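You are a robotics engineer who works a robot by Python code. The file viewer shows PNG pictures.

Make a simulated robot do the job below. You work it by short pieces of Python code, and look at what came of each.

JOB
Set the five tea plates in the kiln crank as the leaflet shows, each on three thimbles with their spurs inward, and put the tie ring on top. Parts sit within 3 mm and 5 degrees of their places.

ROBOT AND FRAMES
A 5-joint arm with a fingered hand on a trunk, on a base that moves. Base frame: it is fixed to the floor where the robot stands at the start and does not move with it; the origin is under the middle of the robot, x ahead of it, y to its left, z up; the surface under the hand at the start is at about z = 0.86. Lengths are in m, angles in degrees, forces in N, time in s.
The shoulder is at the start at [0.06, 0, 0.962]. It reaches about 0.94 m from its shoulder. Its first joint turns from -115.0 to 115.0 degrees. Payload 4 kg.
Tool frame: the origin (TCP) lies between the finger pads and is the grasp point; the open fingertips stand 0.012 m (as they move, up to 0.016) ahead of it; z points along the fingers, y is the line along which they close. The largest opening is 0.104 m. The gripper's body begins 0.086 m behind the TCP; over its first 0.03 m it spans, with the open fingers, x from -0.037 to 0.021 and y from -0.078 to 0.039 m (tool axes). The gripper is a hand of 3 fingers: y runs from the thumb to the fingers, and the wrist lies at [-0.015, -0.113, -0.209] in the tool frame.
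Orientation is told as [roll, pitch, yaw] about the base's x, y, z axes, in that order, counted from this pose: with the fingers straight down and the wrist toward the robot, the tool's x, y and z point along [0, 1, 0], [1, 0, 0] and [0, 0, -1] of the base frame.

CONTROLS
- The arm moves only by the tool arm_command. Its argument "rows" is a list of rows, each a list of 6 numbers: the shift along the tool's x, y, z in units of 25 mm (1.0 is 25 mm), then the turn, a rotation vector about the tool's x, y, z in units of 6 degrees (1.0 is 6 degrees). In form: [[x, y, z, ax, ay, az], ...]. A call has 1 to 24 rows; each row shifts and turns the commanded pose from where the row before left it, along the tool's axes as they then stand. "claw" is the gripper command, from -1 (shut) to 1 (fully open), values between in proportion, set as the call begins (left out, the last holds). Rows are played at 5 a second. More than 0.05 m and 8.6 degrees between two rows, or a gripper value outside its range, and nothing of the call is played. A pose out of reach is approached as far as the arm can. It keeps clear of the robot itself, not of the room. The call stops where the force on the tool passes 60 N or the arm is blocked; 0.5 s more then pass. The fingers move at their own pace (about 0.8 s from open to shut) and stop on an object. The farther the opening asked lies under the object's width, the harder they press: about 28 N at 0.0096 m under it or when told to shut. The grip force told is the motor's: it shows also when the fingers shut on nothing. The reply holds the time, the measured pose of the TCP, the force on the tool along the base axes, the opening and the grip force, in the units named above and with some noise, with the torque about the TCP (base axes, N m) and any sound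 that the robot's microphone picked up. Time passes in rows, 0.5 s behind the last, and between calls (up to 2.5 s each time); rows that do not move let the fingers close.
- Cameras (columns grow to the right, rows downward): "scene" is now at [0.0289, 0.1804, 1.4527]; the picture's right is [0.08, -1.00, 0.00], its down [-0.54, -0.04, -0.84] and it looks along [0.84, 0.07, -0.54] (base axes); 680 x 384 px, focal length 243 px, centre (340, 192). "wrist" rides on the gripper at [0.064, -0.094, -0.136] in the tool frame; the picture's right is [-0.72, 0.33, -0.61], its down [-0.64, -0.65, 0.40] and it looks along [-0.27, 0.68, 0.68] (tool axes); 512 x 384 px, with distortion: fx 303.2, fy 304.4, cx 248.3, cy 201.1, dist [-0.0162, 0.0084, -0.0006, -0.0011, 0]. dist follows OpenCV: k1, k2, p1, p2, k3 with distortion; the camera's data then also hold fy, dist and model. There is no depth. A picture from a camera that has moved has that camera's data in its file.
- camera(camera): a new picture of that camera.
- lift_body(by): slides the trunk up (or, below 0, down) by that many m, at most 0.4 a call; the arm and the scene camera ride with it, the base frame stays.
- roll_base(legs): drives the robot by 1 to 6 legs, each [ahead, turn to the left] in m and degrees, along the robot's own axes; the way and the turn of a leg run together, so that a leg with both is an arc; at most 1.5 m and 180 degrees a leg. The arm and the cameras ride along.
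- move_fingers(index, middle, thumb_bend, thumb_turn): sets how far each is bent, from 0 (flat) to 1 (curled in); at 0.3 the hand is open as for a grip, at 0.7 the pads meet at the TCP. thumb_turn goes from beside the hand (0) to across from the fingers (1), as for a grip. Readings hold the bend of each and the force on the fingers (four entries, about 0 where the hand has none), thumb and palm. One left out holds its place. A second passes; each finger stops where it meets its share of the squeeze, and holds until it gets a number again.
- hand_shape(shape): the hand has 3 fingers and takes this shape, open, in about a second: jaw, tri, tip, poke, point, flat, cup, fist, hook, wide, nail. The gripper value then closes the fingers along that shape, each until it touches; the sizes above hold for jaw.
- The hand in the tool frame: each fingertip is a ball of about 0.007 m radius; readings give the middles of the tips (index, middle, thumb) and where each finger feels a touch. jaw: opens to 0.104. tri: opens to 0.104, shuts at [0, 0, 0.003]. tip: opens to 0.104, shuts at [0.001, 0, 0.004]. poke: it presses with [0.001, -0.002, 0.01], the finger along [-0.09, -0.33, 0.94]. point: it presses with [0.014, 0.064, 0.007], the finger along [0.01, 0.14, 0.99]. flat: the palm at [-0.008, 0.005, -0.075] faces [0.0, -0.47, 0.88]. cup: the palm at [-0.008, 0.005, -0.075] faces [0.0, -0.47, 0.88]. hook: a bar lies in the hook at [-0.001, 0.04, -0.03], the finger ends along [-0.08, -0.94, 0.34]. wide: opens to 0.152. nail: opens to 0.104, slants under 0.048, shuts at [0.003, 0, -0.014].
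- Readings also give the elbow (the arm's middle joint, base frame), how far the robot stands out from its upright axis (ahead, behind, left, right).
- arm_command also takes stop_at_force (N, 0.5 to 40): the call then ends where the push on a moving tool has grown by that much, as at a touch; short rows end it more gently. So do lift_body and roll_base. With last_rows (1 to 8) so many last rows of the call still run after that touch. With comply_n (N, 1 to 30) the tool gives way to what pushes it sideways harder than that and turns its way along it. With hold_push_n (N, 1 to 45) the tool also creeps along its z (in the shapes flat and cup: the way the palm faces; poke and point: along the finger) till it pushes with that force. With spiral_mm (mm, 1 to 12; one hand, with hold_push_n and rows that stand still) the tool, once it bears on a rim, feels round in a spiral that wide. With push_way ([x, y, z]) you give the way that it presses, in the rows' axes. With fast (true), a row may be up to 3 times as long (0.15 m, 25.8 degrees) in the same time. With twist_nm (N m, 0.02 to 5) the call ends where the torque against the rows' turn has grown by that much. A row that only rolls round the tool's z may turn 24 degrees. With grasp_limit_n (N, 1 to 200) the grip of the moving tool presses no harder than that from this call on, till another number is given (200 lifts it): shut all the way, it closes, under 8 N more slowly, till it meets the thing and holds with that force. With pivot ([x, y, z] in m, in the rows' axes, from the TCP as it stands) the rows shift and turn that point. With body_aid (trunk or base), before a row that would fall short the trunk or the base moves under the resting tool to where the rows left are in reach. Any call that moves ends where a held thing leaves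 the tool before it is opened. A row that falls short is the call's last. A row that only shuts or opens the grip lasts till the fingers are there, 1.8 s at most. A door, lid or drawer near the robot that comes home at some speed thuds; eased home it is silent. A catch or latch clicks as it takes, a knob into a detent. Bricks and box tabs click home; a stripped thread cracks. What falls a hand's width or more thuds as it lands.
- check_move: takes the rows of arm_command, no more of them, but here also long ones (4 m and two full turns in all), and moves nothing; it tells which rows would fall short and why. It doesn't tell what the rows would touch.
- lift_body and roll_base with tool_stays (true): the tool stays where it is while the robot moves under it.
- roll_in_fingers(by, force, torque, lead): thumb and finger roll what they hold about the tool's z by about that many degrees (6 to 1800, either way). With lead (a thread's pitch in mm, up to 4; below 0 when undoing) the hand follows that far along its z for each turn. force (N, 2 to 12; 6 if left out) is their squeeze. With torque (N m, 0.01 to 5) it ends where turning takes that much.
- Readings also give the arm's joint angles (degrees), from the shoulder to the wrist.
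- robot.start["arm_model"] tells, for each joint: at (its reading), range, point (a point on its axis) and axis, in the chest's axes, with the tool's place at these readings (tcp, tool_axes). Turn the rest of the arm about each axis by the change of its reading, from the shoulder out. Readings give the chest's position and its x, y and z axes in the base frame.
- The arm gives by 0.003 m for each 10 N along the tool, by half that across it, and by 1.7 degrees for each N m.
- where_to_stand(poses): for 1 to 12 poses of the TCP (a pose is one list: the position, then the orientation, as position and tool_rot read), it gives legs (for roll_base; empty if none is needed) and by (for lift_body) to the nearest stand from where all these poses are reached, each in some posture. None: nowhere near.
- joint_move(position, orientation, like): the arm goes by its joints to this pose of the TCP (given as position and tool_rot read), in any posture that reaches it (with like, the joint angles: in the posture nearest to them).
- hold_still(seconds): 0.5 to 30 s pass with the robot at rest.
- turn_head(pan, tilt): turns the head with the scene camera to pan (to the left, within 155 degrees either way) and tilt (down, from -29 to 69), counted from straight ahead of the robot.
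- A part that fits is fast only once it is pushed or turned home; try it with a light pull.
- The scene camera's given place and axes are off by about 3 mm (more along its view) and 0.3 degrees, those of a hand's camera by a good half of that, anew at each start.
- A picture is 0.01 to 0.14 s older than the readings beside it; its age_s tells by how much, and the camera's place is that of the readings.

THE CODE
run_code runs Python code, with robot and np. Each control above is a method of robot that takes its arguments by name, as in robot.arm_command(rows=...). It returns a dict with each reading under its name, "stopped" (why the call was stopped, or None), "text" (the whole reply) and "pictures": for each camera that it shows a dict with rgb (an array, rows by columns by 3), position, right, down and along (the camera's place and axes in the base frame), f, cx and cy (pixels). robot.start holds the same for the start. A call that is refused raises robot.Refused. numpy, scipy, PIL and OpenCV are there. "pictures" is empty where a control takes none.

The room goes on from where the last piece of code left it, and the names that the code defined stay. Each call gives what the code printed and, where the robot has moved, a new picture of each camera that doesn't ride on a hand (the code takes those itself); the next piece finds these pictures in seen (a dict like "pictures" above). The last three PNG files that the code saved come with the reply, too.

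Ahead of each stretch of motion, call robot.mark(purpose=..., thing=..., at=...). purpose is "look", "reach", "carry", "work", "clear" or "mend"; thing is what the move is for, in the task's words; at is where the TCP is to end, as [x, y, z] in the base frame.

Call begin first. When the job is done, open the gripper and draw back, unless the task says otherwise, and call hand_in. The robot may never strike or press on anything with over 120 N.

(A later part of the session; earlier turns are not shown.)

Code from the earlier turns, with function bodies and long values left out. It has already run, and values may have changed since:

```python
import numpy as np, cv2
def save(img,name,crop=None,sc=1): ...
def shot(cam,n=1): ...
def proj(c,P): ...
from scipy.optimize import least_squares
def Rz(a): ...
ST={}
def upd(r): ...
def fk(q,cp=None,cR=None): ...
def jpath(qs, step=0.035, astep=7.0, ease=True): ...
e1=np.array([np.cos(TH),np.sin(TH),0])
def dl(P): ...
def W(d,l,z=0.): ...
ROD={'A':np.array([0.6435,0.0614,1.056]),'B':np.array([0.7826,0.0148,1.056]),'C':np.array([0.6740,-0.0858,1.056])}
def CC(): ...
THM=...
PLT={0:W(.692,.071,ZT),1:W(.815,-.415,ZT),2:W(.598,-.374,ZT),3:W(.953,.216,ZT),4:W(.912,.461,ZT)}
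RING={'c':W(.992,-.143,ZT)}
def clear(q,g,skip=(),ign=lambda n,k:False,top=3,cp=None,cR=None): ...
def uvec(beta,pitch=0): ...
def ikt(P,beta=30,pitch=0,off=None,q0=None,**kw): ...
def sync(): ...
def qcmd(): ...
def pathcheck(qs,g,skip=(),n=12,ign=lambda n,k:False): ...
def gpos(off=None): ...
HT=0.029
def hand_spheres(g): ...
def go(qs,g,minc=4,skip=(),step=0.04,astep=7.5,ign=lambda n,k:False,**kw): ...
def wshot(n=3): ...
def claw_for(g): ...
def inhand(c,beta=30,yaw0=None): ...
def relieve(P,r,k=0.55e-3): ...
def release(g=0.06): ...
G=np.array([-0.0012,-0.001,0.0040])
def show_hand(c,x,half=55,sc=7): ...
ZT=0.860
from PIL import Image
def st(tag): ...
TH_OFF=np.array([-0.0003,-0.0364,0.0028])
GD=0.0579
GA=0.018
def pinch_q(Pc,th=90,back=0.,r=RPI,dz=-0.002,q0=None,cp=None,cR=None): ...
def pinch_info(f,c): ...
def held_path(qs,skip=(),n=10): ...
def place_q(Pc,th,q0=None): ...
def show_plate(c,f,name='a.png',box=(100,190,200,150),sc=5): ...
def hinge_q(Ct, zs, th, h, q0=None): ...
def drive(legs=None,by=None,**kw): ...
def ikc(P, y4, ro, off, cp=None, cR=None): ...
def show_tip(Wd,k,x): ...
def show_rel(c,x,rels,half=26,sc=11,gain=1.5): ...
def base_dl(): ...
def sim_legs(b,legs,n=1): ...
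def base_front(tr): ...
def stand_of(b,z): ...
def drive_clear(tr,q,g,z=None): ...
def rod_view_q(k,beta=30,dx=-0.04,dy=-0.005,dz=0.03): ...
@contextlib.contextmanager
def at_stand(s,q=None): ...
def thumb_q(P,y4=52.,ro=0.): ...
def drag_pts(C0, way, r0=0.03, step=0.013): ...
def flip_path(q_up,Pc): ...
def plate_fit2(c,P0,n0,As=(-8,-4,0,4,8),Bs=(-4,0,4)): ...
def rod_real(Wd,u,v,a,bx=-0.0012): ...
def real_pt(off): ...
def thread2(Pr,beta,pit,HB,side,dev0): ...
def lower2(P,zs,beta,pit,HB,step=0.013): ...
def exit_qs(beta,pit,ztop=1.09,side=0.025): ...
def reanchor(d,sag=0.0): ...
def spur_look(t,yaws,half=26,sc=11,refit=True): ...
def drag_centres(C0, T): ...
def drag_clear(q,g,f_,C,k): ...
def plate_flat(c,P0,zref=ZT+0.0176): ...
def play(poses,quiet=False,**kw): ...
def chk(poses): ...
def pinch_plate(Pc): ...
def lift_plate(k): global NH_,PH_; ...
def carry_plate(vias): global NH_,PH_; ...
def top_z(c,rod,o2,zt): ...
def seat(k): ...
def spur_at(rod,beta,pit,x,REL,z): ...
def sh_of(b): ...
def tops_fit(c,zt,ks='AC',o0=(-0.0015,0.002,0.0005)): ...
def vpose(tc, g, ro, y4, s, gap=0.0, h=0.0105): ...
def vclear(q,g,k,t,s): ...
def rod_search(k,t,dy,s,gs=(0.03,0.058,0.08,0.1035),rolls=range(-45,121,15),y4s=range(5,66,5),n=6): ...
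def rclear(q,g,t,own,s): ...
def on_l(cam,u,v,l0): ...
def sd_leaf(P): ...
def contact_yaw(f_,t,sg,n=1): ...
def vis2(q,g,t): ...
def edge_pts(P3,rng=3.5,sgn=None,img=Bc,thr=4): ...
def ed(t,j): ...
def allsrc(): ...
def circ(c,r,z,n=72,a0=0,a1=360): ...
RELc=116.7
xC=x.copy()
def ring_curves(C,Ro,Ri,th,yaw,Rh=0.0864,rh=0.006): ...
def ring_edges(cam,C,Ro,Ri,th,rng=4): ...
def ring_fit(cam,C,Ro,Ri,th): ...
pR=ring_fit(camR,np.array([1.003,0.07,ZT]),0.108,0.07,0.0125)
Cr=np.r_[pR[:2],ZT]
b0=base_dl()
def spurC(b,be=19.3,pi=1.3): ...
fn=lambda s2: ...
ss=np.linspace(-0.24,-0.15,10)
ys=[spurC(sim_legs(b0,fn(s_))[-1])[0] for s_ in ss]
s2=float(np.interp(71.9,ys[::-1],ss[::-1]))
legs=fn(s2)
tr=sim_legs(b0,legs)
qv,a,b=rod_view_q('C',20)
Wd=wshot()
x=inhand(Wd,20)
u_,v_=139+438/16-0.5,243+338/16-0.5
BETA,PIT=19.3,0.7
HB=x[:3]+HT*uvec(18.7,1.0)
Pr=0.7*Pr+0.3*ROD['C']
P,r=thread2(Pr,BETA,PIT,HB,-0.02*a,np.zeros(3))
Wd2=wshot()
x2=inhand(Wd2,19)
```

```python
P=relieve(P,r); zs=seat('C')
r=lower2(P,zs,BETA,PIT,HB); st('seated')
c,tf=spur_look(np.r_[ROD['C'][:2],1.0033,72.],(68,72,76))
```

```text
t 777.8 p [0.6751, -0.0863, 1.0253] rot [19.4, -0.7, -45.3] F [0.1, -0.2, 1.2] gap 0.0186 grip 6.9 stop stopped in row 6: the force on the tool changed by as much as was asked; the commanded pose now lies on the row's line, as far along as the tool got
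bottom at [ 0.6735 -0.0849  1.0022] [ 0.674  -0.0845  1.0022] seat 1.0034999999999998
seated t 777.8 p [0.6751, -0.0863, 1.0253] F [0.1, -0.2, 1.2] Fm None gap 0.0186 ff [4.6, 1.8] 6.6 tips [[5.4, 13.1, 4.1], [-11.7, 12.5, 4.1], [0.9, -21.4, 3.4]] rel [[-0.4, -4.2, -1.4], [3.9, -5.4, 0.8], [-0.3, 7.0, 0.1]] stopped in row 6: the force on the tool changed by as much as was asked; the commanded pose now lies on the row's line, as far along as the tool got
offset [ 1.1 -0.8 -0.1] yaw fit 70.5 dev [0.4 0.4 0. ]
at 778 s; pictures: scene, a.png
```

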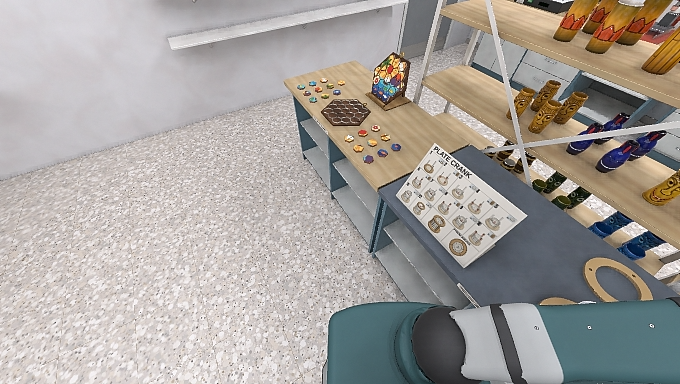

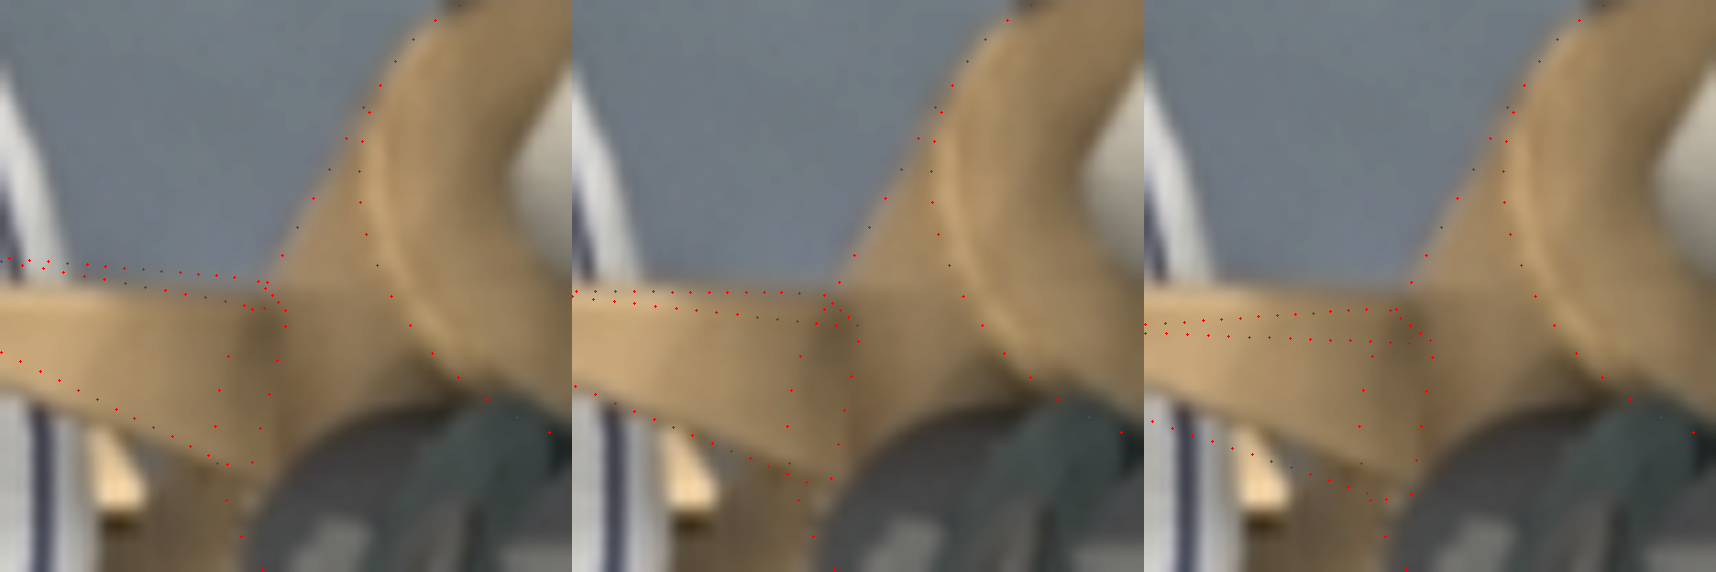

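```python
THM[13]=np.r_[ROD['C'][:2],1.0033,71.2]
robot.mark(purpose='clear',thing='thimble',at=list(map(float,gpos()+[0,0,0.15])))
release(GD); c,tf=spur_look(THM[13],(68,72,76)); save(c['rgb'],'w.png',sc=2)
def ring_dyaw(sh,z=1.333):
    s_=(W(sh[0]-0.06,sh[1],z),Rz(11.8)); out=[]
    for P_ in (np.r_[RING['c'][:2],ZT+0.012],np.r_[CC()[:2],1.046]):
        q=ikc(P_,37,0,np.zeros(3),*s_)
        if q is None: return None
        R_=fk(q,*s_)[1]; out.append((np.degrees(np.arctan2(R_[1,1],R_[0,1])),q.round(0).tolist()))
    return round(out[1][0]-out[0][0],2),out[0][1],out[1][1]
for sh in ((0.29,-0.32),(0.29,-0.34),(0.29,-0.36),(0.25,-0.36),(0.25,-0.40)): print(sh,ring_dyaw(sh),ring_dyaw(sh,1.26))
S1,N1=hand_spheres(0.1035); print(np.c_[S1[:45]*1e3].round(1)[[0,1,2,3,4,5,7,9,11,14,30,31,32,33,34,35,37,39,41,44]],N1[[0,1,2,3,4,5,7,9,11,14,30,31,32,33,34,35,37,39,41,44]])
```

```text
t 779.3 p [0.6752, -0.0864, 1.025] rot [19.4, -0.7, -45.3] F [-0.2, -0.6, 0.1] gap 0.0574 grip 0.2 stop None
offset [ 1.  -0.2  0. ] yaw fit 71.1 dev [ 0.5  0.3 -0.3]
(0.29, -0.32) (np.float64(8.9), [-13.0, 88.0, 47.0, 8.0, 0.0], [-22.0, 33.0, 136.0, -26.0, 0.0]) (np.float64(8.9), [-13.0, 76.0, 58.0, 8.0, 0.0], [-22.0, 19.0, 138.0, -14.0, 0.0])
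(0.29, -0.34) (np.float64(9.79), [-15.0, 89.0, 44.0, 9.0, 0.0], [-25.0, 34.0, 135.0, -25.0, 0.0]) (np.float64(9.79), [-15.0, 77.0, 56.0, 9.0, 0.0], [-25.0, 20.0, 136.0, -14.0, 0.0])
(0.29, -0.36) (np.float64(10.62), [-16.0, 91.0, 41.0, 11.0, 0.0], [-27.0, 34.0, 133.0, -24.0, 0.0]) (np.float64(10.62), [-16.0, 78.0, 54.0, 11.0, 0.0], [-27.0, 21.0, 135.0, -13.0, 0.0])
(0.25, -0.36) None (np.float64(9.31), [-15.0, 90.0, 30.0, 23.0, 0.0], [-25.0, 25.0, 128.0, -10.0, 0.0])
(0.25, -0.4) None None
[[  6.3  57.9   2.5   7. ]
 [  6.4  57.5   0.5   7. ]
 [  6.5  57.1  -1.5   7. ]
 [  6.7  56.6  -3.5   7. ]
 [  6.8  56.1  -5.6   7. ]
 [  7.   55.   -9.6   7.6]
 [  7.7  51.  -21.7   8.2]
 [  8.6  44.  -37.8   9. ]
 [  9.6  35.1 -53.8   9.8]
 [ 11.   18.  -78.   11. ]
 [  0.1 -58.8   1.6   7. ]
 [  0.2 -58.1  -0.6   7. ]
 [  0.2 -57.4  -2.9   7. ]
 [  0.3 -56.7  -5.1   7. ]
 [  0.4 -56.   -7.4   7. ]
 [  0.5 -54.5 -11.8   8.2]
 [  1.  -49.8 -25.3   9.4]
 [  1.6 -43.  -43.2  11. ]
 [  2.1 -35.5 -61.1  12.6]
 [  3.  -23.  -88.   15. ]] ['i0' 'i0' 'i0' 'i0' 'i0' 'i1' 'i1' 'i2' 'i2' 'i2' 't0' 't0' 't0' 't0'
 't0' 't1' 't1' 't2' 't2' 't2']
at 779 s; pictures: scene, a.png, w.png
```

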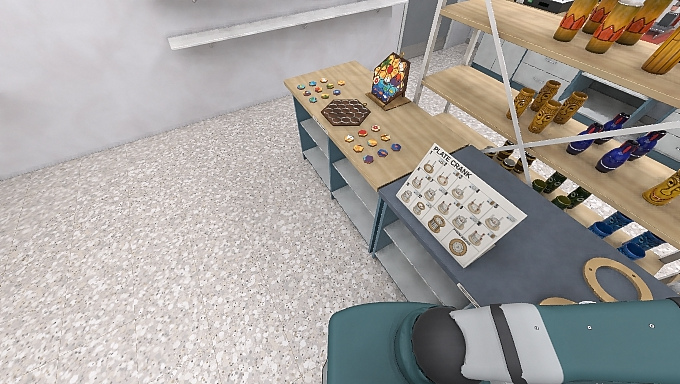

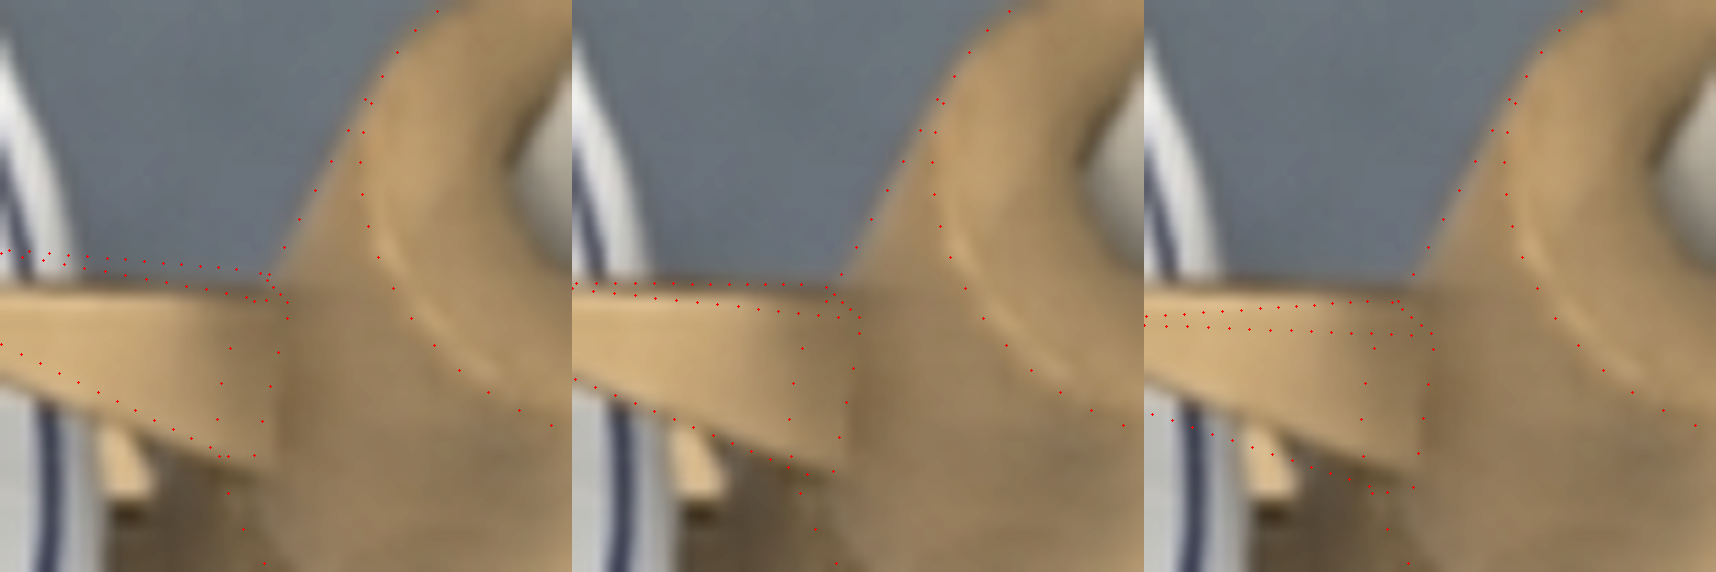

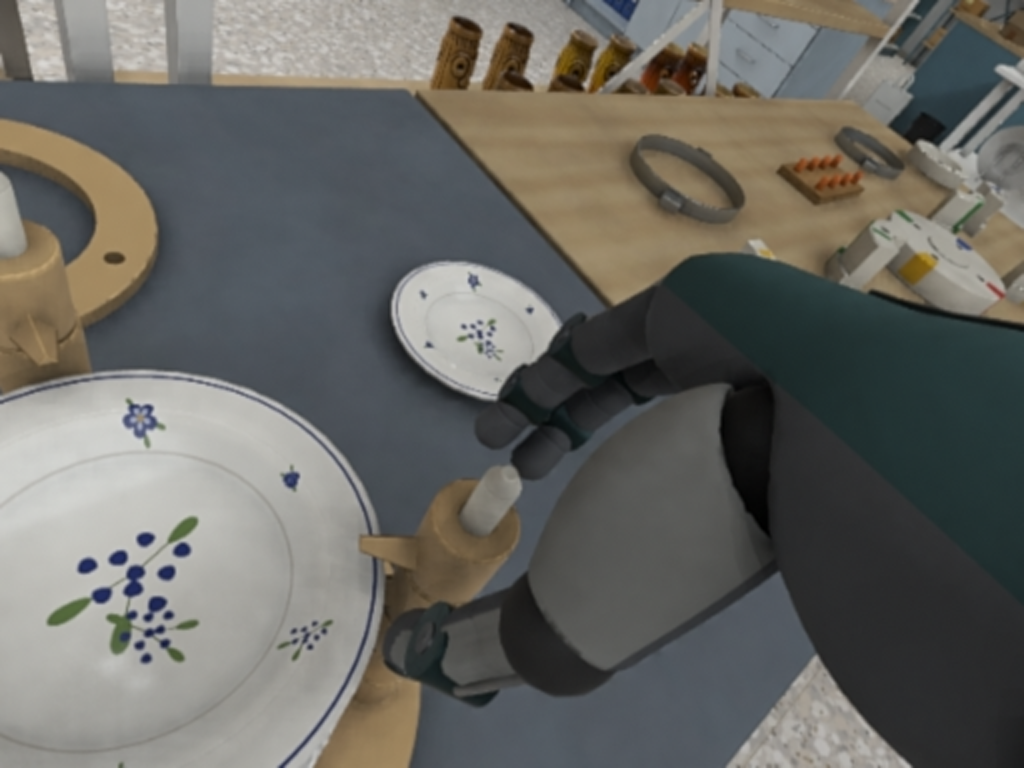

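```python
print(ST['r']['head pan, tilt'])
robot.mark(purpose='look',thing='floor behind the robot',at=list(map(float,ST['cmd'][0])))
r=upd(robot.turn_head(pan=-150,tilt=45)); sc_=shot('scene',2)
foot=[np.array([W(0.045+0.34*np.cos(a_),-0.334+0.34*np.sin(a_),0) for a_ in np.linspace(0,2*np.pi,90)])]
im=cv2.resize(sc_['rgb'],None,fx=2,fy=2,interpolation=cv2.INTER_CUBIC)
for u_,v_ in proj(sc_,foot[0]):
    if 0<u_<680 and 0<v_<384: cv2.circle(im,(int(u_*2),int(v_*2)),2,(255,0,0),-1)
Image.fromarray(im).save('a.png')
```

```text
[0.0, 52.0]
at 782 s; pictures: scene, a.png
```

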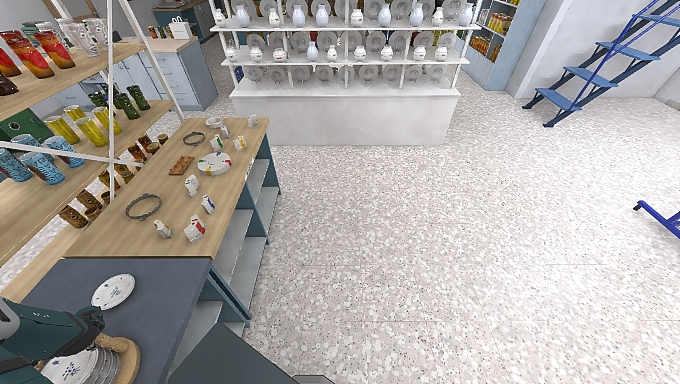

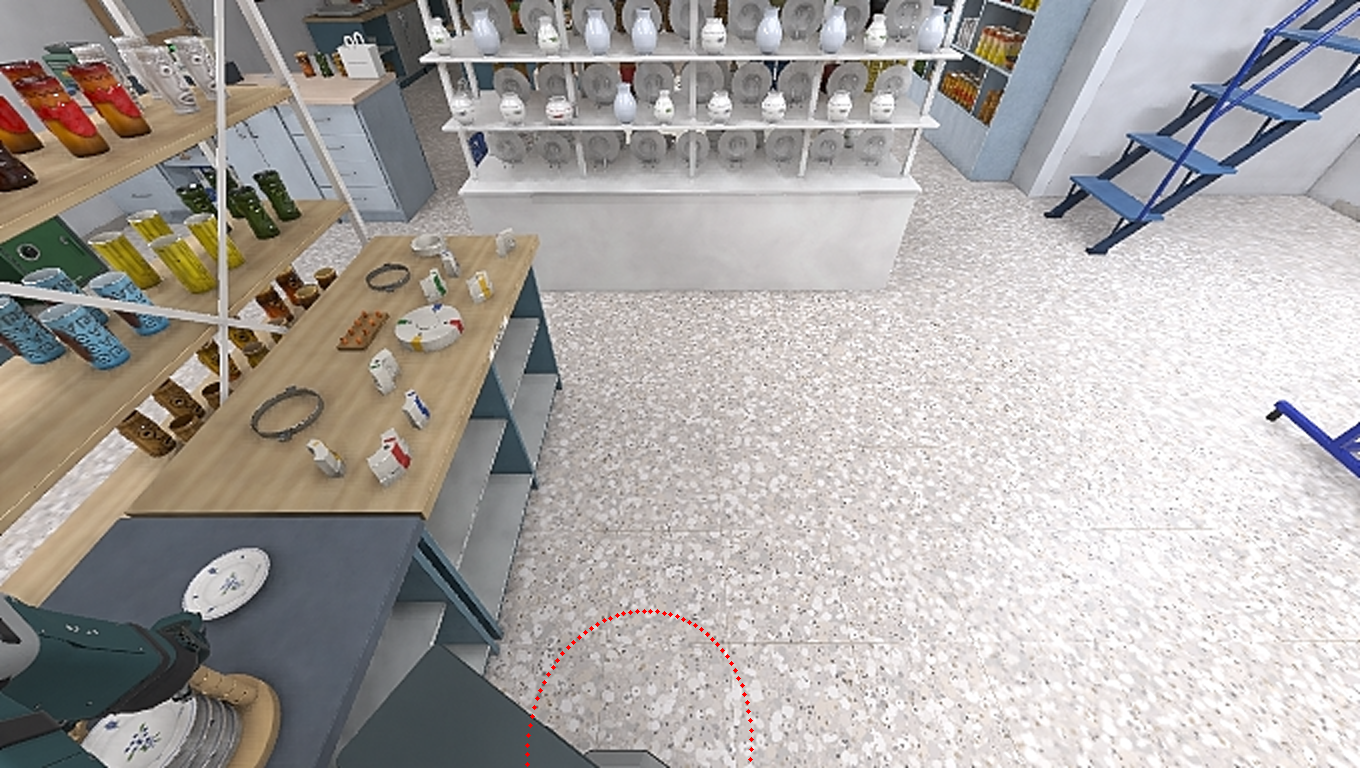

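```python
THM[13][3]=71.3
robot.mark(purpose='clear',thing='thimble',at=list(map(float,gpos()+[0,0,0.12])))
qs=exit_qs(BETA,PIT,1.14); go(qs,GD,minc=6,quiet=True)
b0=base_dl()
fn=lambda y:[[-0.08,float(y[0])],[float(y[1]),float(68-b0[2]-y[0])]]
sol=least_squares(lambda y:sh_of(sim_legs(b0,fn(y))[-1])-[0.064,-0.28],[28.,-0.3],x_scale=[10,0.1]).x
legs=fn(sol); tr=sim_legs(b0,legs); dc=drive_clear(tr,qcmd(),GD); print(np.round(legs,3),tr[-1].round(3),'front',round(base_front(tr),4),dc)
assert dc[0]>50
robot.mark(purpose='reach',thing='tea plate',at=list(map(float,PLT[1]+[0,0,0.02])))
r=drive(legs); print(base_dl()); sync(); ST['cmd']=fk(qcmd())
```

```text
clear [(10.8, 'th13', 't0'), (19.3, 'sp13', 't0'), (19.8, 'rodC', 't0'), (19.9, 'th12', 't0')]
[[ -0.08   34.169]
 [ -0.291 -25.869]] [ 4.20e-02 -3.36e-01  6.80e+01] front 0.4327 (75.8, 'rodC', 'm0')
base [0.1095, -0.3211, 80.1] shoulder [ 0.063 -0.278  1.332] dev [1.  0.4 1.6] None
[ 4.20e-02 -3.37e-01  6.83e+01]
at 787 s; pictures: scene
```

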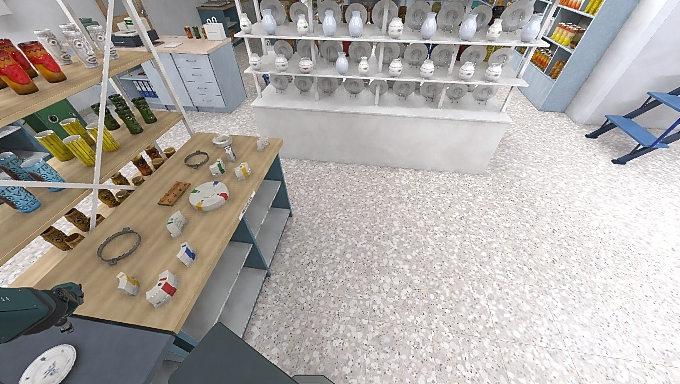

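```python
way2=[W(0.535,-0.335)]
T=drag_pts(PLT[1],way2); Cs=drag_centres(PLT[1],T); Q=[thumb_q(p_) for p_ in T]; print(Q[0].round(0),Q[-1].round(0))
print(min(drag_clear(q,GD,2,c_,1) for q,c_ in zip(Q,Cs)),min(clear(q,GD,skip=('pl1','table'))[0] for q in Q),min(np.linalg.norm(c_[:2]-CC()[:2]) for c_ in Cs)-0.186)
Pc=W(0.535,-0.335,ZT+0.0176); q_up=thumb_q(T[-1]+0.011*e1+[0,0,0.03])
with at_stand((ST['cp'],ST['cR']),q_up):
    vs=flip_path(q_up,Pc); qp=pinch_q(Pc,90,q0=vs[-1]); print(np.round(vs+[qp]))
    keep=PLT[1].copy(); PLT[1]=np.r_[Pc[:2],ZT]; print(pathcheck([q_up]+vs,GD),pathcheck([q_up]+vs,GA)); PLT.pop(1)
    try:
        q=qp; vv=[]
        for Pc_,th in [(W(0.55,-0.335,0.99),98),(W(0.60,-0.31,1.088),98),(W(0.655,-0.21,1.108),98),(np.r_[CC()[:2],1.092],98)]:
            q=place_q(Pc_,th,q); vv.append(q)
        print(np.round(vv),held_path([vv[0]]+vv[1:]),pathcheck(vv,0.005))
        for th,h in ((88,0.038),(80,0.023),(67,0.005),(66,-0.002)):
            q,phi,dz=hinge_q(CC(),1.0225,th,h,q); print(th,q.round(0),clear(q,0.0105))
    finally: PLT[1]=keep
ps=jpath([qcmd(),Q[0],Q[-1],q_up]+vs+[qp],step=0.12,astep=22,ease=False); print(len(ps),chk(ps)[:40])
```

```text
[ 79.  88.  51. -11.   0.] [ 76.  69. 122. -62.   0.]
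(np.float64(0.01562363268091436), 'own', 't1') (33.8, 'sp13', 'cam') 0.0380722475665162
[[ 80.  67. 131. -70.  45.]
 [ 80.  78. 133. -83. 110.]
 [ 76.  87. 128. -87. 160.]
 [ 75.  89. 126. -89. 172.]
 [ 75.  87. 123. -83. 172.]]
[(7.9, 'pl1', 'm0'), (40.5, 'table', 'm0'), (88.4, 'sp9', 'i1'), (89.0, 'sp12', 'i2')] [(15.7, 'pl1', 'i0'), (47.6, 'table', 't0'), (91.1, 'sp12', 'i2'), (92.1, 'sp9', 'i2')]
[[ 75.  72. 135. -89. 172.]
 [ 72.  50. 141. -73. 172.]
 [ 62.  46. 134. -61. 172.]
 [ 56.  50. 126. -57. 172.]] [(17.0, 'rodC'), (27.1, 'rodA'), (36.8, 'rodB')] [(29.5, 'rodC', 'i1'), (33.3, 'th13', 'i2'), (42.4, 'sp13', 'm2'), (45.4, 'pl4', 'm2')]
88 [ 56.  49. 123. -44. 172.] [(25.1, 'th13', 'i1'), (26.4, 'pl4', 'm1'), (33.6, 'rodC', 'i1')]
80 [ 56.  48. 121. -32. 172.] [(18.7, 'pl4', 'm1'), (24.7, 'th13', 'i1'), (29.1, 'sp13', 'i0')]
67 [ 56.  47. 115. -12. 172.] [(10.2, 'pl4', 'm0'), (23.8, 'th13', 'i0'), (24.4, 'sp13', 'i0')]
66 [ 56.  48. 114. -11. 172.] [(4.2, 'pl4', 'm0'), (23.6, 'th13', 'i0'), (24.1, 'th12', 'i0')]
15 every row is in reach
fingertips at the
at 787 s; pictures: scene
```

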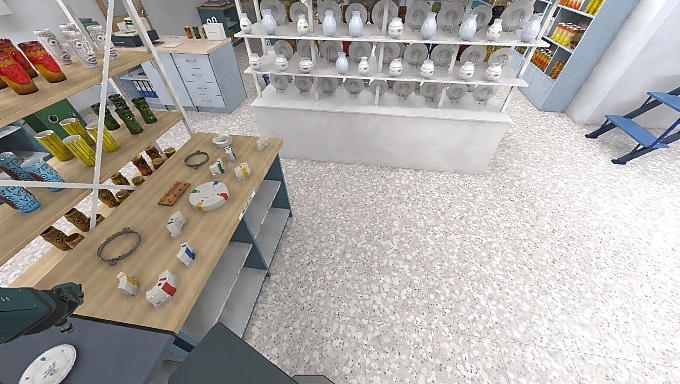

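```python
qv=thumb_q(T[0]+[0,0,0.06]-0.025*e1)
go([thumb_q(W(0.68,-0.44,1.04),50,12),qv],GD,minc=15,quiet=True,claw=claw_for(GD)); st('view')
c=wshot(4); Pp,cc=plate_flat(c,PLT[1]); save(c['rgb'],'w.png',sc=2); print((ST['p']-ST['cmd'][0])*1e3)
```

```text
clear [(54.7, 'pl1', 't0'), (72.7, 'table', 't0'), (72.9, 'sp13', 'cam'), (77.9, 'th13', 'cam')]
view t 789.6 p [0.8604, -0.2386, 0.9524] F [-0.9, 1.0, 0.9] Fm None gap 0.0574 ff [0.1, 0.0] 0.1 tips [[6.1, 34.9, 4.0], [-10.0, 35.8, 4.4], [-1.2, -37.4, 3.3]] rel [None, None, None] None
plate [ 0.8773 -0.2382  0.8776] [ 0.81  -0.413  0.878] 87 0.01 free fit [ 0.8775 -0.2382  0.877 ]
[-0.3934551  -0.09121399  0.55359356]
at 790 s; pictures: scene, w.png
```

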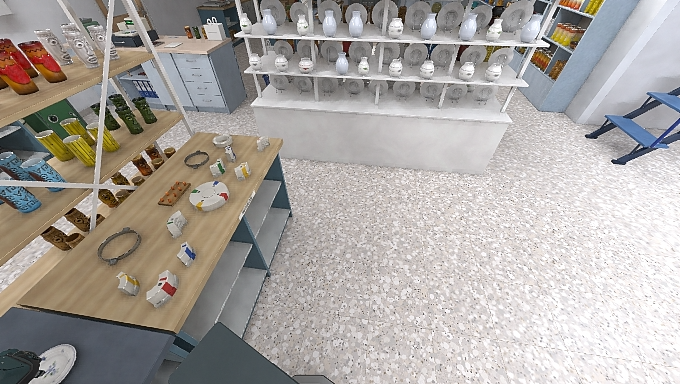

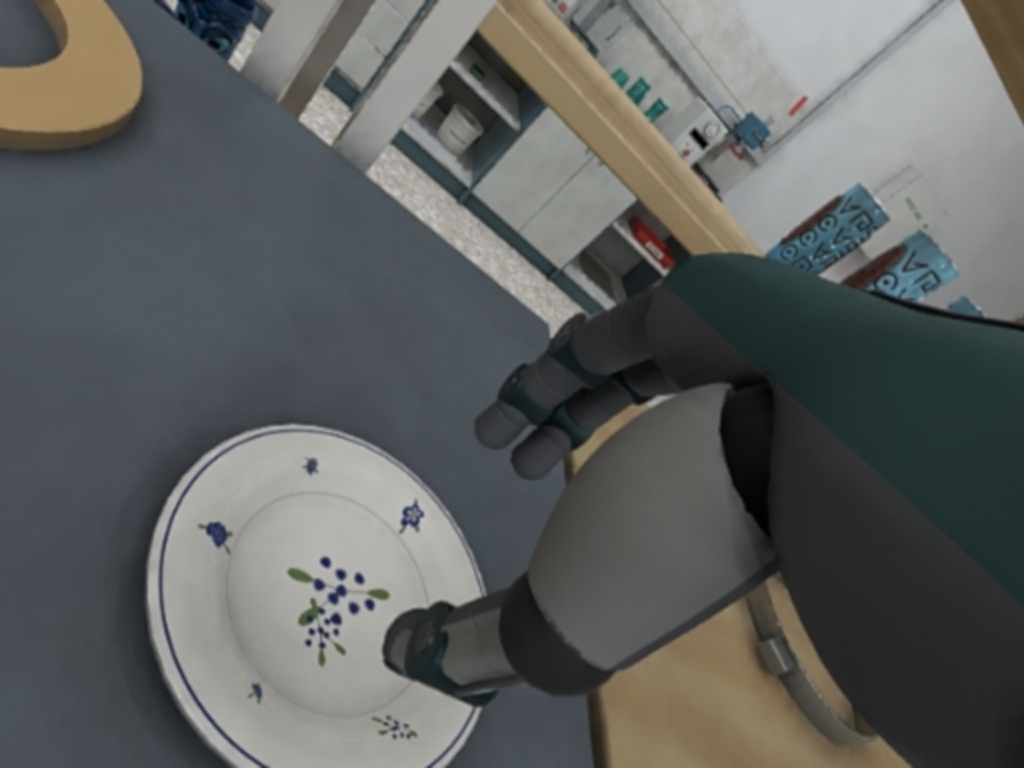

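```python
PLT[1]=np.r_[Pp[:2],ZT]; reanchor(ST['p']-ST['cmd'][0],0.0)
T=[p_+[0,0,-0.0005] for p_ in drag_pts(PLT[1],way2)]; Cs=drag_centres(PLT[1],T); Q=[thumb_q(p_) for p_ in T]; print(len(Q))
robot.mark(purpose='carry',thing='tea plate',at=list(map(float,fk(Q[-1])[0])))
r=play(jpath([qcmd(),thumb_q(T[0]+[0,0,0.025]),thumb_q(T[0]+[0,0,0.005])],step=0.02),quiet=True)
e=real_pt(TH_OFF)-gpos(TH_OFF); print('err',(e*1e3).round(1)); reanchor(np.r_[0,0,e[2]*0.6])
r=play([fk(q) for q in Q[:8]]); st('leg 1'); e=real_pt(TH_OFF)-T[7]; print((e*1e3).round(1))
assert r['finger forces'][4]<3.5
reanchor(np.r_[0,0,e[2]*0.5]); n1=len(Q)-5
r=play([fk(q) for q in Q[8:n1]]); st('leg 2'); e=real_pt(TH_OFF)-T[n1-1]; print((e*1e3).round(1))
c=wshot(4); Pp,cc=plate_flat(c,Cs[n1-1]); save(c['rgb'],'w.png',sc=2); print(dl(Cs[n1-1]), dl(real_pt(TH_OFF)))
```

```text
24
err [ 0.6  2.2 -0.3]
t 793.0 p [0.7933, -0.2276, 0.8911] rot [0.3, -15.1, 0.9] F [1.2, 0.1, 1.4] gap 0.0567 grip 0.0 stop None
leg 1 t 793.0 p [0.7933, -0.2276, 0.8911] F [1.2, 0.1, 1.4] Fm None gap 0.0567 ff [0.0, 0.1] 1.6 tips [[6.1, 34.9, 4.0], [-10.0, 35.8, 4.4], [-1.2, -37.4, 3.3]] rel [None, None, [2.4, -4.8, 6.4]] None
[ 2.3  1.4 -0.4]
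t 795.6 p [0.6491, -0.2161, 0.8914] rot [0.5, -15.2, 2.5] F [0.9, -1.1, 2.4] gap 0.0577 grip 0.0 stop None
leg 2 t 795.6 p [0.6491, -0.2161, 0.8914] F [0.9, -1.1, 2.4] Fm None gap 0.0577 ff [0.0, 0.0] 2.8 tips [[6.1, 34.9, 4.0], [-10.0, 35.8, 4.4], [-1.2, -37.4, 3.3]] rel [None, None, [4.6, -2.9, 8.4]] None
[ 0.7  2.1 -0.1]
plate [ 0.6547 -0.2229  0.8776] [ 0.595 -0.352  0.878] 92 0.02 free fit [ 0.6557 -0.2229  0.8765]
[ 0.598 -0.353  0.86 ] [ 0.557 -0.339  0.879]
at 796 s; pictures: scene, w.png
```

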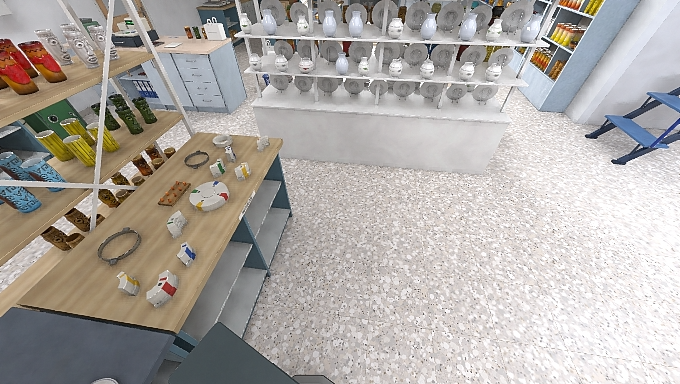

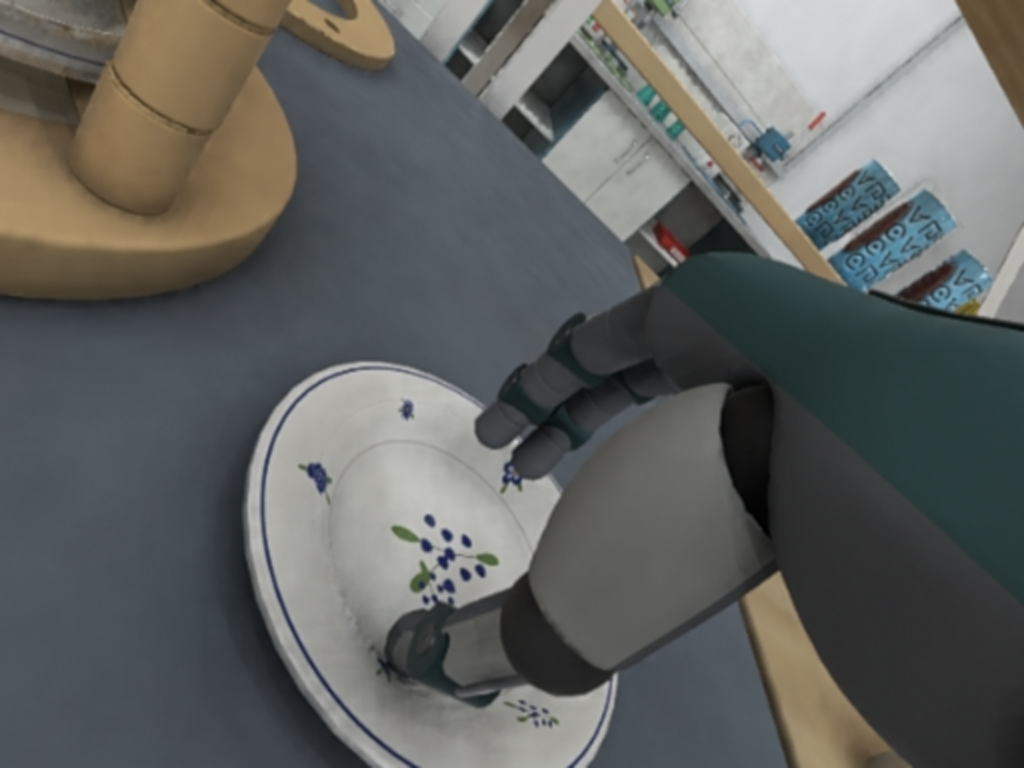

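```python
Qe=[thumb_q(p_+0.0028*e1*s_+[0,0,0.0004]) for p_,s_ in zip(T[n1:],np.linspace(0.2,1,len(T)-n1))]
tp=T[-1]+0.0028*e1; dr=(T[-2]-T[-1])/np.linalg.norm(T[-2]-T[-1])
q_up=thumb_q(tp+0.008*dr+[0,0,0.03])
r=play([fk(q) for q in Qe+[Qe[-1],thumb_q(tp+0.005*dr+[0,0,0.006]),q_up]]); st('up')
c=wshot(4); Pp,cc=plate_flat(c,W(0.535,-0.335,ZT)); save(c['rgb'],'w.png',sc=2); print((ST['p']-ST['cmd'][0])*1e3)
PLT[1]=np.r_[Pp[:2],ZT]; Pc=Pp.copy(); reanchor(ST['p']-ST['cmd'][0],-0.001)
q0=qcmd(); vs=flip_path(q0,Pc); print(np.round([q0]+vs)); print(pathcheck([q0]+vs,GD),pathcheck([q0]+vs,GA))
ps=jpath([q0]+vs,step=0.05,astep=16); print(len(ps),chk(ps)[:40])
```

```text
t 798.2 p [0.5946, -0.2113, 0.9197] rot [0.4, -15.0, 3.5] F [1.1, 0.4, 0.1] gap 0.0582 grip 0.1 stop None
up t 798.2 p [0.5946, -0.2113, 0.9197] F [1.1, 0.4, 0.1] Fm None gap 0.0582 ff [0.0, 0.1] 0.0 tips [[6.1, 34.9, 4.0], [-10.0, 35.8, 4.4], [-1.2, -37.4, 3.3]] rel [None, None, None] None
plate [ 0.5928 -0.2196  0.8776] [ 0.535 -0.336  0.878] 80 0.02 free fit [ 0.5929 -0.2196  0.8773]
[ 0.2512154   1.76932074 -1.67288791]
[[ 76.  64. 123. -59.   0.]
 [ 80.  67. 131. -70.  45.]
 [ 81.  79. 132. -83. 110.]
 [ 77.  87. 128. -87. 160.]
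 [ 75.  90. 125. -88. 172.]]
[(7.7, 'pl1', 'm0'), (40.2, 'table', 'm0'), (88.8, 'sp9', 'i1'), (89.6, 'sp12', 'i2')] [(15.7, 'pl1', 'i0'), (46.4, 'table', 't0'), (91.5, 'sp12', 'i2'), (92.3, 'sp9', 'i2')]
12 every row is in reach
fingertips at the
at 798 s; pictures: scene, w.png
```

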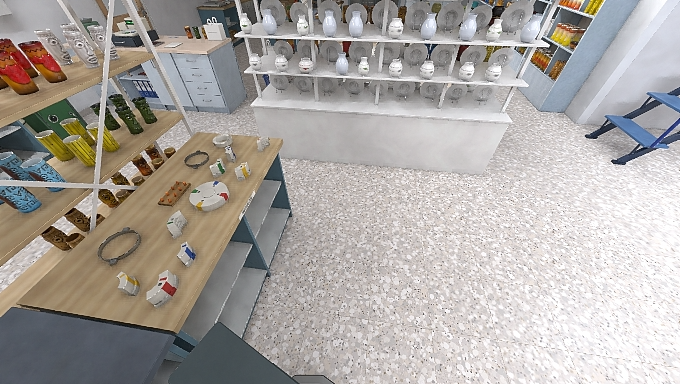

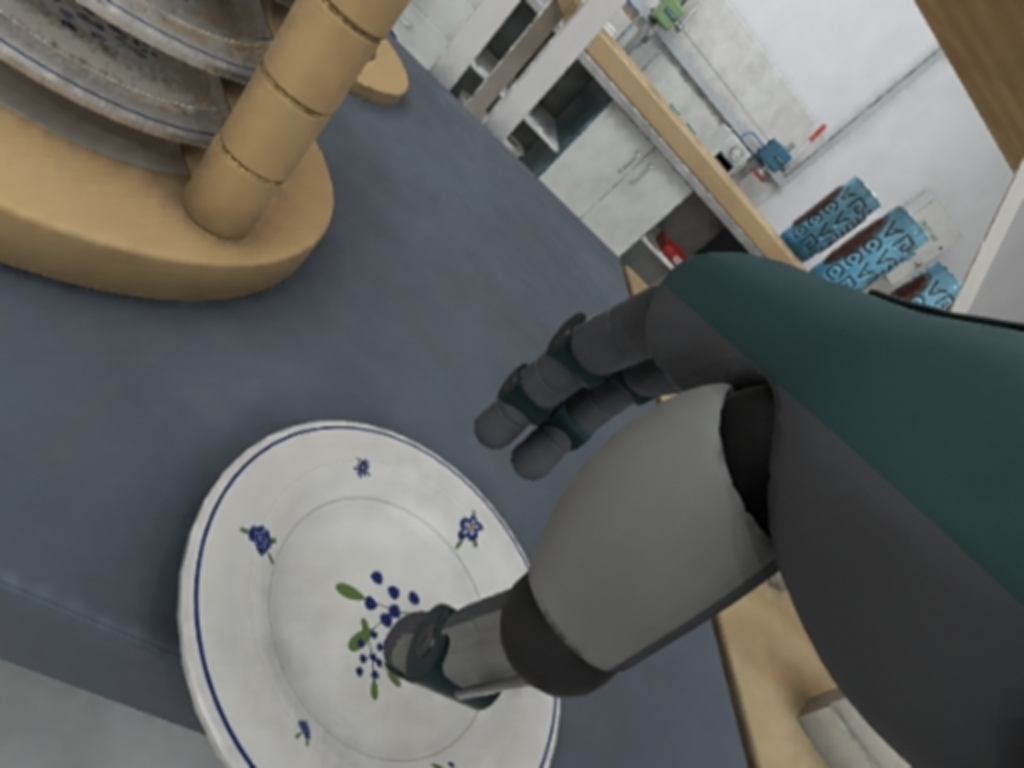

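```python
robot.mark(purpose='reach',thing='tea plate',at=list(map(float,fk(pinch_q(Pc,90,q0=vs[-1]))[0])))
r=play(ps+[ps[-1]],fast=True,claw=claw_for(GA)); st('flipped'); print((ST['p']-ST['cmd'][0])*1e3)
c=wshot(); f=plate_fit2(c,Pc-np.r_[(ST['p']-ST['cmd'][0])],np.array([0,0,1.])); print(f,c['dev']); pinch_info(f,c); show_plate(c,f,box=(60,150,300,220),sc=4)
```

```text
t 801.2 p [0.4954, -0.2372, 0.876] rot [92.8, 83.4, -77.6] F [-0.2, -0.2, 0.1] gap 0.0164 grip 0.0 stop None
flipped t 801.2 p [0.4954, -0.2372, 0.876] F [-0.2, -0.2, 0.1] Fm None gap 0.0164 ff [0.1, 0.0] 0.0 tips [[6.2, 16.0, 4.1], [-11.1, 16.0, 3.7], [0.3, -16.7, 2.7]] rel [None, None, None] None
[-0.07835352  0.58179648  0.25776509]
(array([ 0.59228883, -0.22157148,  0.87359203]), array([0.00658359, 0.00753357, 0.99994995]), 91, 0.0) [-1.57431762  0.22471082 -0.57239345]
plate in tool [ 0.1  2.2 98.2] n [ 0.112 -0.994  0.008] tips (r,h) [(94.3, -13.8), (94.8, -15.7), (95.6, 18.0)] tilt 0.6 [0.007 0.008 1.   ]
at 801 s; pictures: scene, a.png
```

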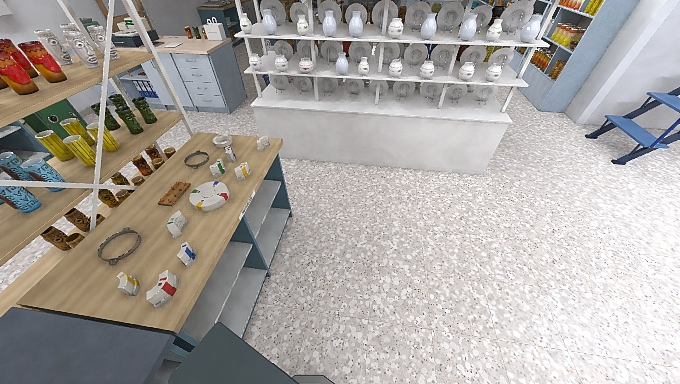

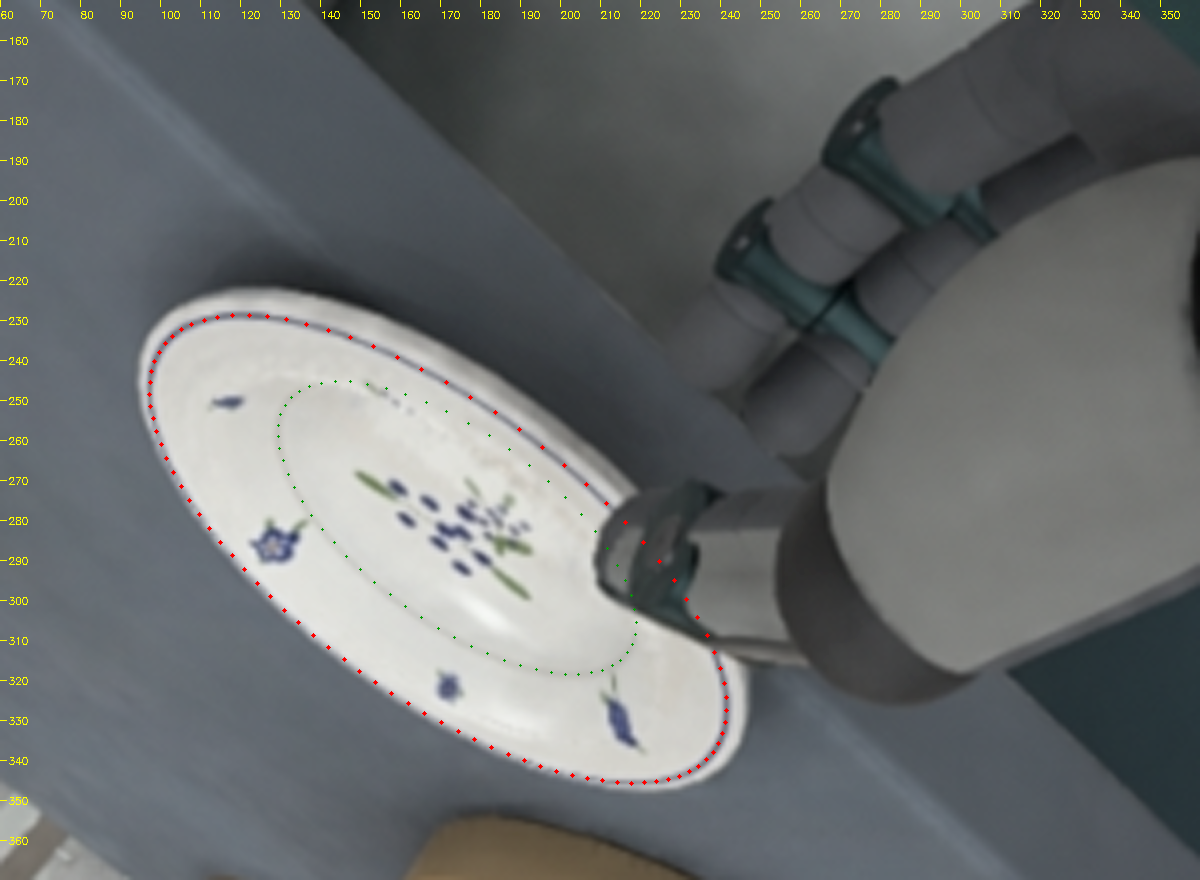

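```python
pinch_plate(f[0]); lift_plate(1)
```

```text
plate in tool [-1.4 -3.1 63.4] n [ 0.113 -0.994  0.009] tips (r,h) [(59.9, -18.7), (59.9, -20.6), (60.8, 13.1)] tilt 0.6 [0.008 0.007 1.   ]
t 803.1 p [0.5289, -0.2341, 0.872] rot [92.7, 83.4, -77.5] F [0.5, 0.0, 2.2] gap 0.0 grip 28.2 stop None
t 803.5 p [0.5287, -0.2336, 0.8718] rot [92.6, 83.4, -77.7] F [0.1, 0.8, 1.2] gap 0.0 grip 28.2 stop None
pinched t 803.5 p [0.5287, -0.2336, 0.8718] F [0.1, 0.8, 1.2] Fm [0.39, 0.86, 2.62] gap 0.0 ff [18.6, 6.9] 27.4 tips [[6.1, 6.1, 3.9], [-8.7, 4.7, 2.8], [0.8, -7.0, 3.7]] rel [[-0.7, -4.6, -0.5], [-0.2, -4.0, 0.1], [0.1, 4.2, -0.1]] None
lifted t 804.9 p [0.5302, -0.2346, 0.9079] F [0.2, 0.0, -1.9] Fm None gap 0.0 ff [19.7, 9.6] 27.6 tips [[6.1, 6.1, 3.9], [-8.0, 6.2, 3.0], [0.8, -7.0, 3.7]] rel [[-0.3, -3.3, 0.5], [-1.3, -5.5, 1.3], [0.5, 3.5, -2.0]] None
(array([ 0.59173707, -0.22368021,  0.90629885]), array([0.03999054, 0.09552215, 0.99462369]), 73, 0.001)
plate in tool [-0.4  8.7 62.5] n [ 0.04  -0.984  0.176] tips (r,h) [(58.5, -7.5), (59.5, -8.3), (60.7, 5.1)] tilt 5.9 [0.04  0.096 0.995]
at 805 s; pictures: scene, a.png
```

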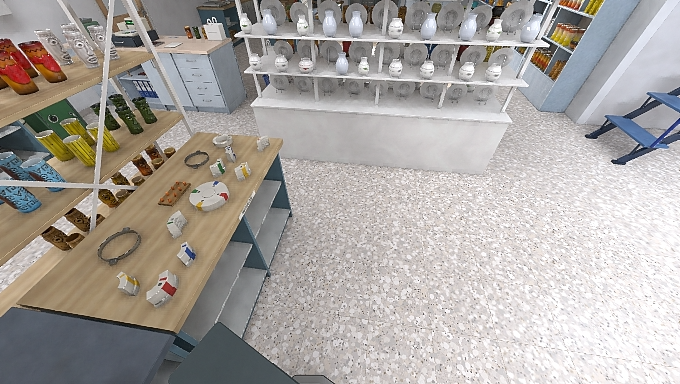

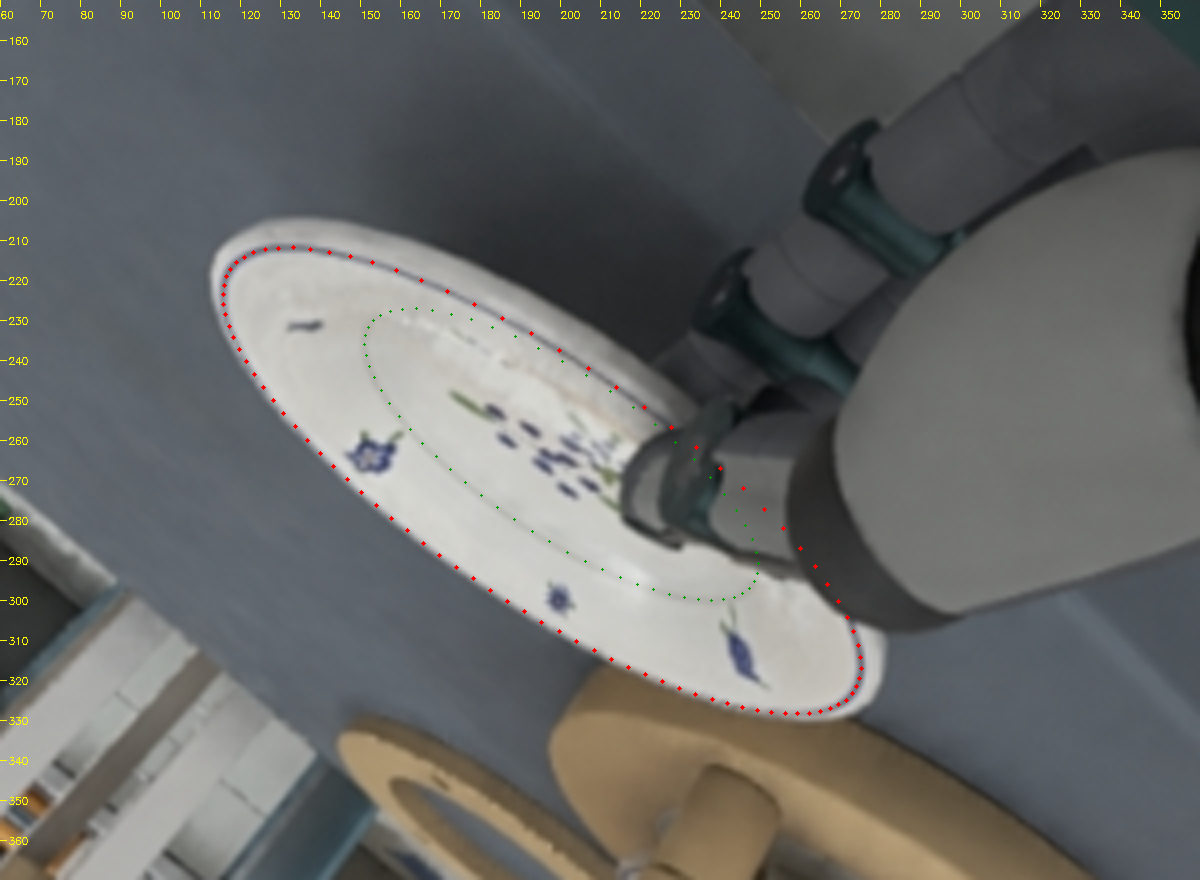

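```python
c,f=carry_plate([(W(0.55,-0.338,0.99),99),(W(0.582,-0.325,1.092),99),(W(0.65,-0.215,1.115),99)])
```

```text
[[ 75.  73. 135. -90. 172.]
 [ 73.  51. 144. -77. 172.]
 [ 62.  45. 135. -63. 172.]
 [ 56.  50. 126. -57. 172.]] [(24.0, 'table'), (28.4, 'rodC'), (29.9, 'rodA')] 15 every row is in reach
fingertips at the last pose, as now bent (base frame): [[0.652, -0.034, 1.088]
clear [(32.3, 'table', 'm1'), (34.7, 'rodC', 'i1'), (37.7, 'th13', 'i2'), (42.7, 'sp13', 'i2')]
above t 808.3 p [0.6452, -0.0314, 1.0922] F [-0.4, -0.4, -2.5] Fm None gap 0.0 ff [19.4, 9.9] 27.7 tips [[6.1, 6.1, 3.9], [-8.0, 6.2, 3.0], [0.8, -7.0, 3.7]] rel [[-0.4, -3.8, -0.1], [-0.3, -4.7, 0.7], [0.1, 3.9, -1.2]] None
(array([ 6.99128872e-01, -4.73735422e-05,  1.09128571e+00]), array([-0.00242435,  0.10503919,  0.99446513]), 91, 0.132) [2.11741145 0.391139   0.46270218]
plate in tool [-0.8  9.4 62.7] n [ 0.036 -0.982  0.187] tips (r,h) [(58.8, -7.5), (59.6, -8.3), (61.0, 5.1)] tilt 6.0 [-0.002  0.105  0.994]
at 808 s; pictures: scene, w.png
```

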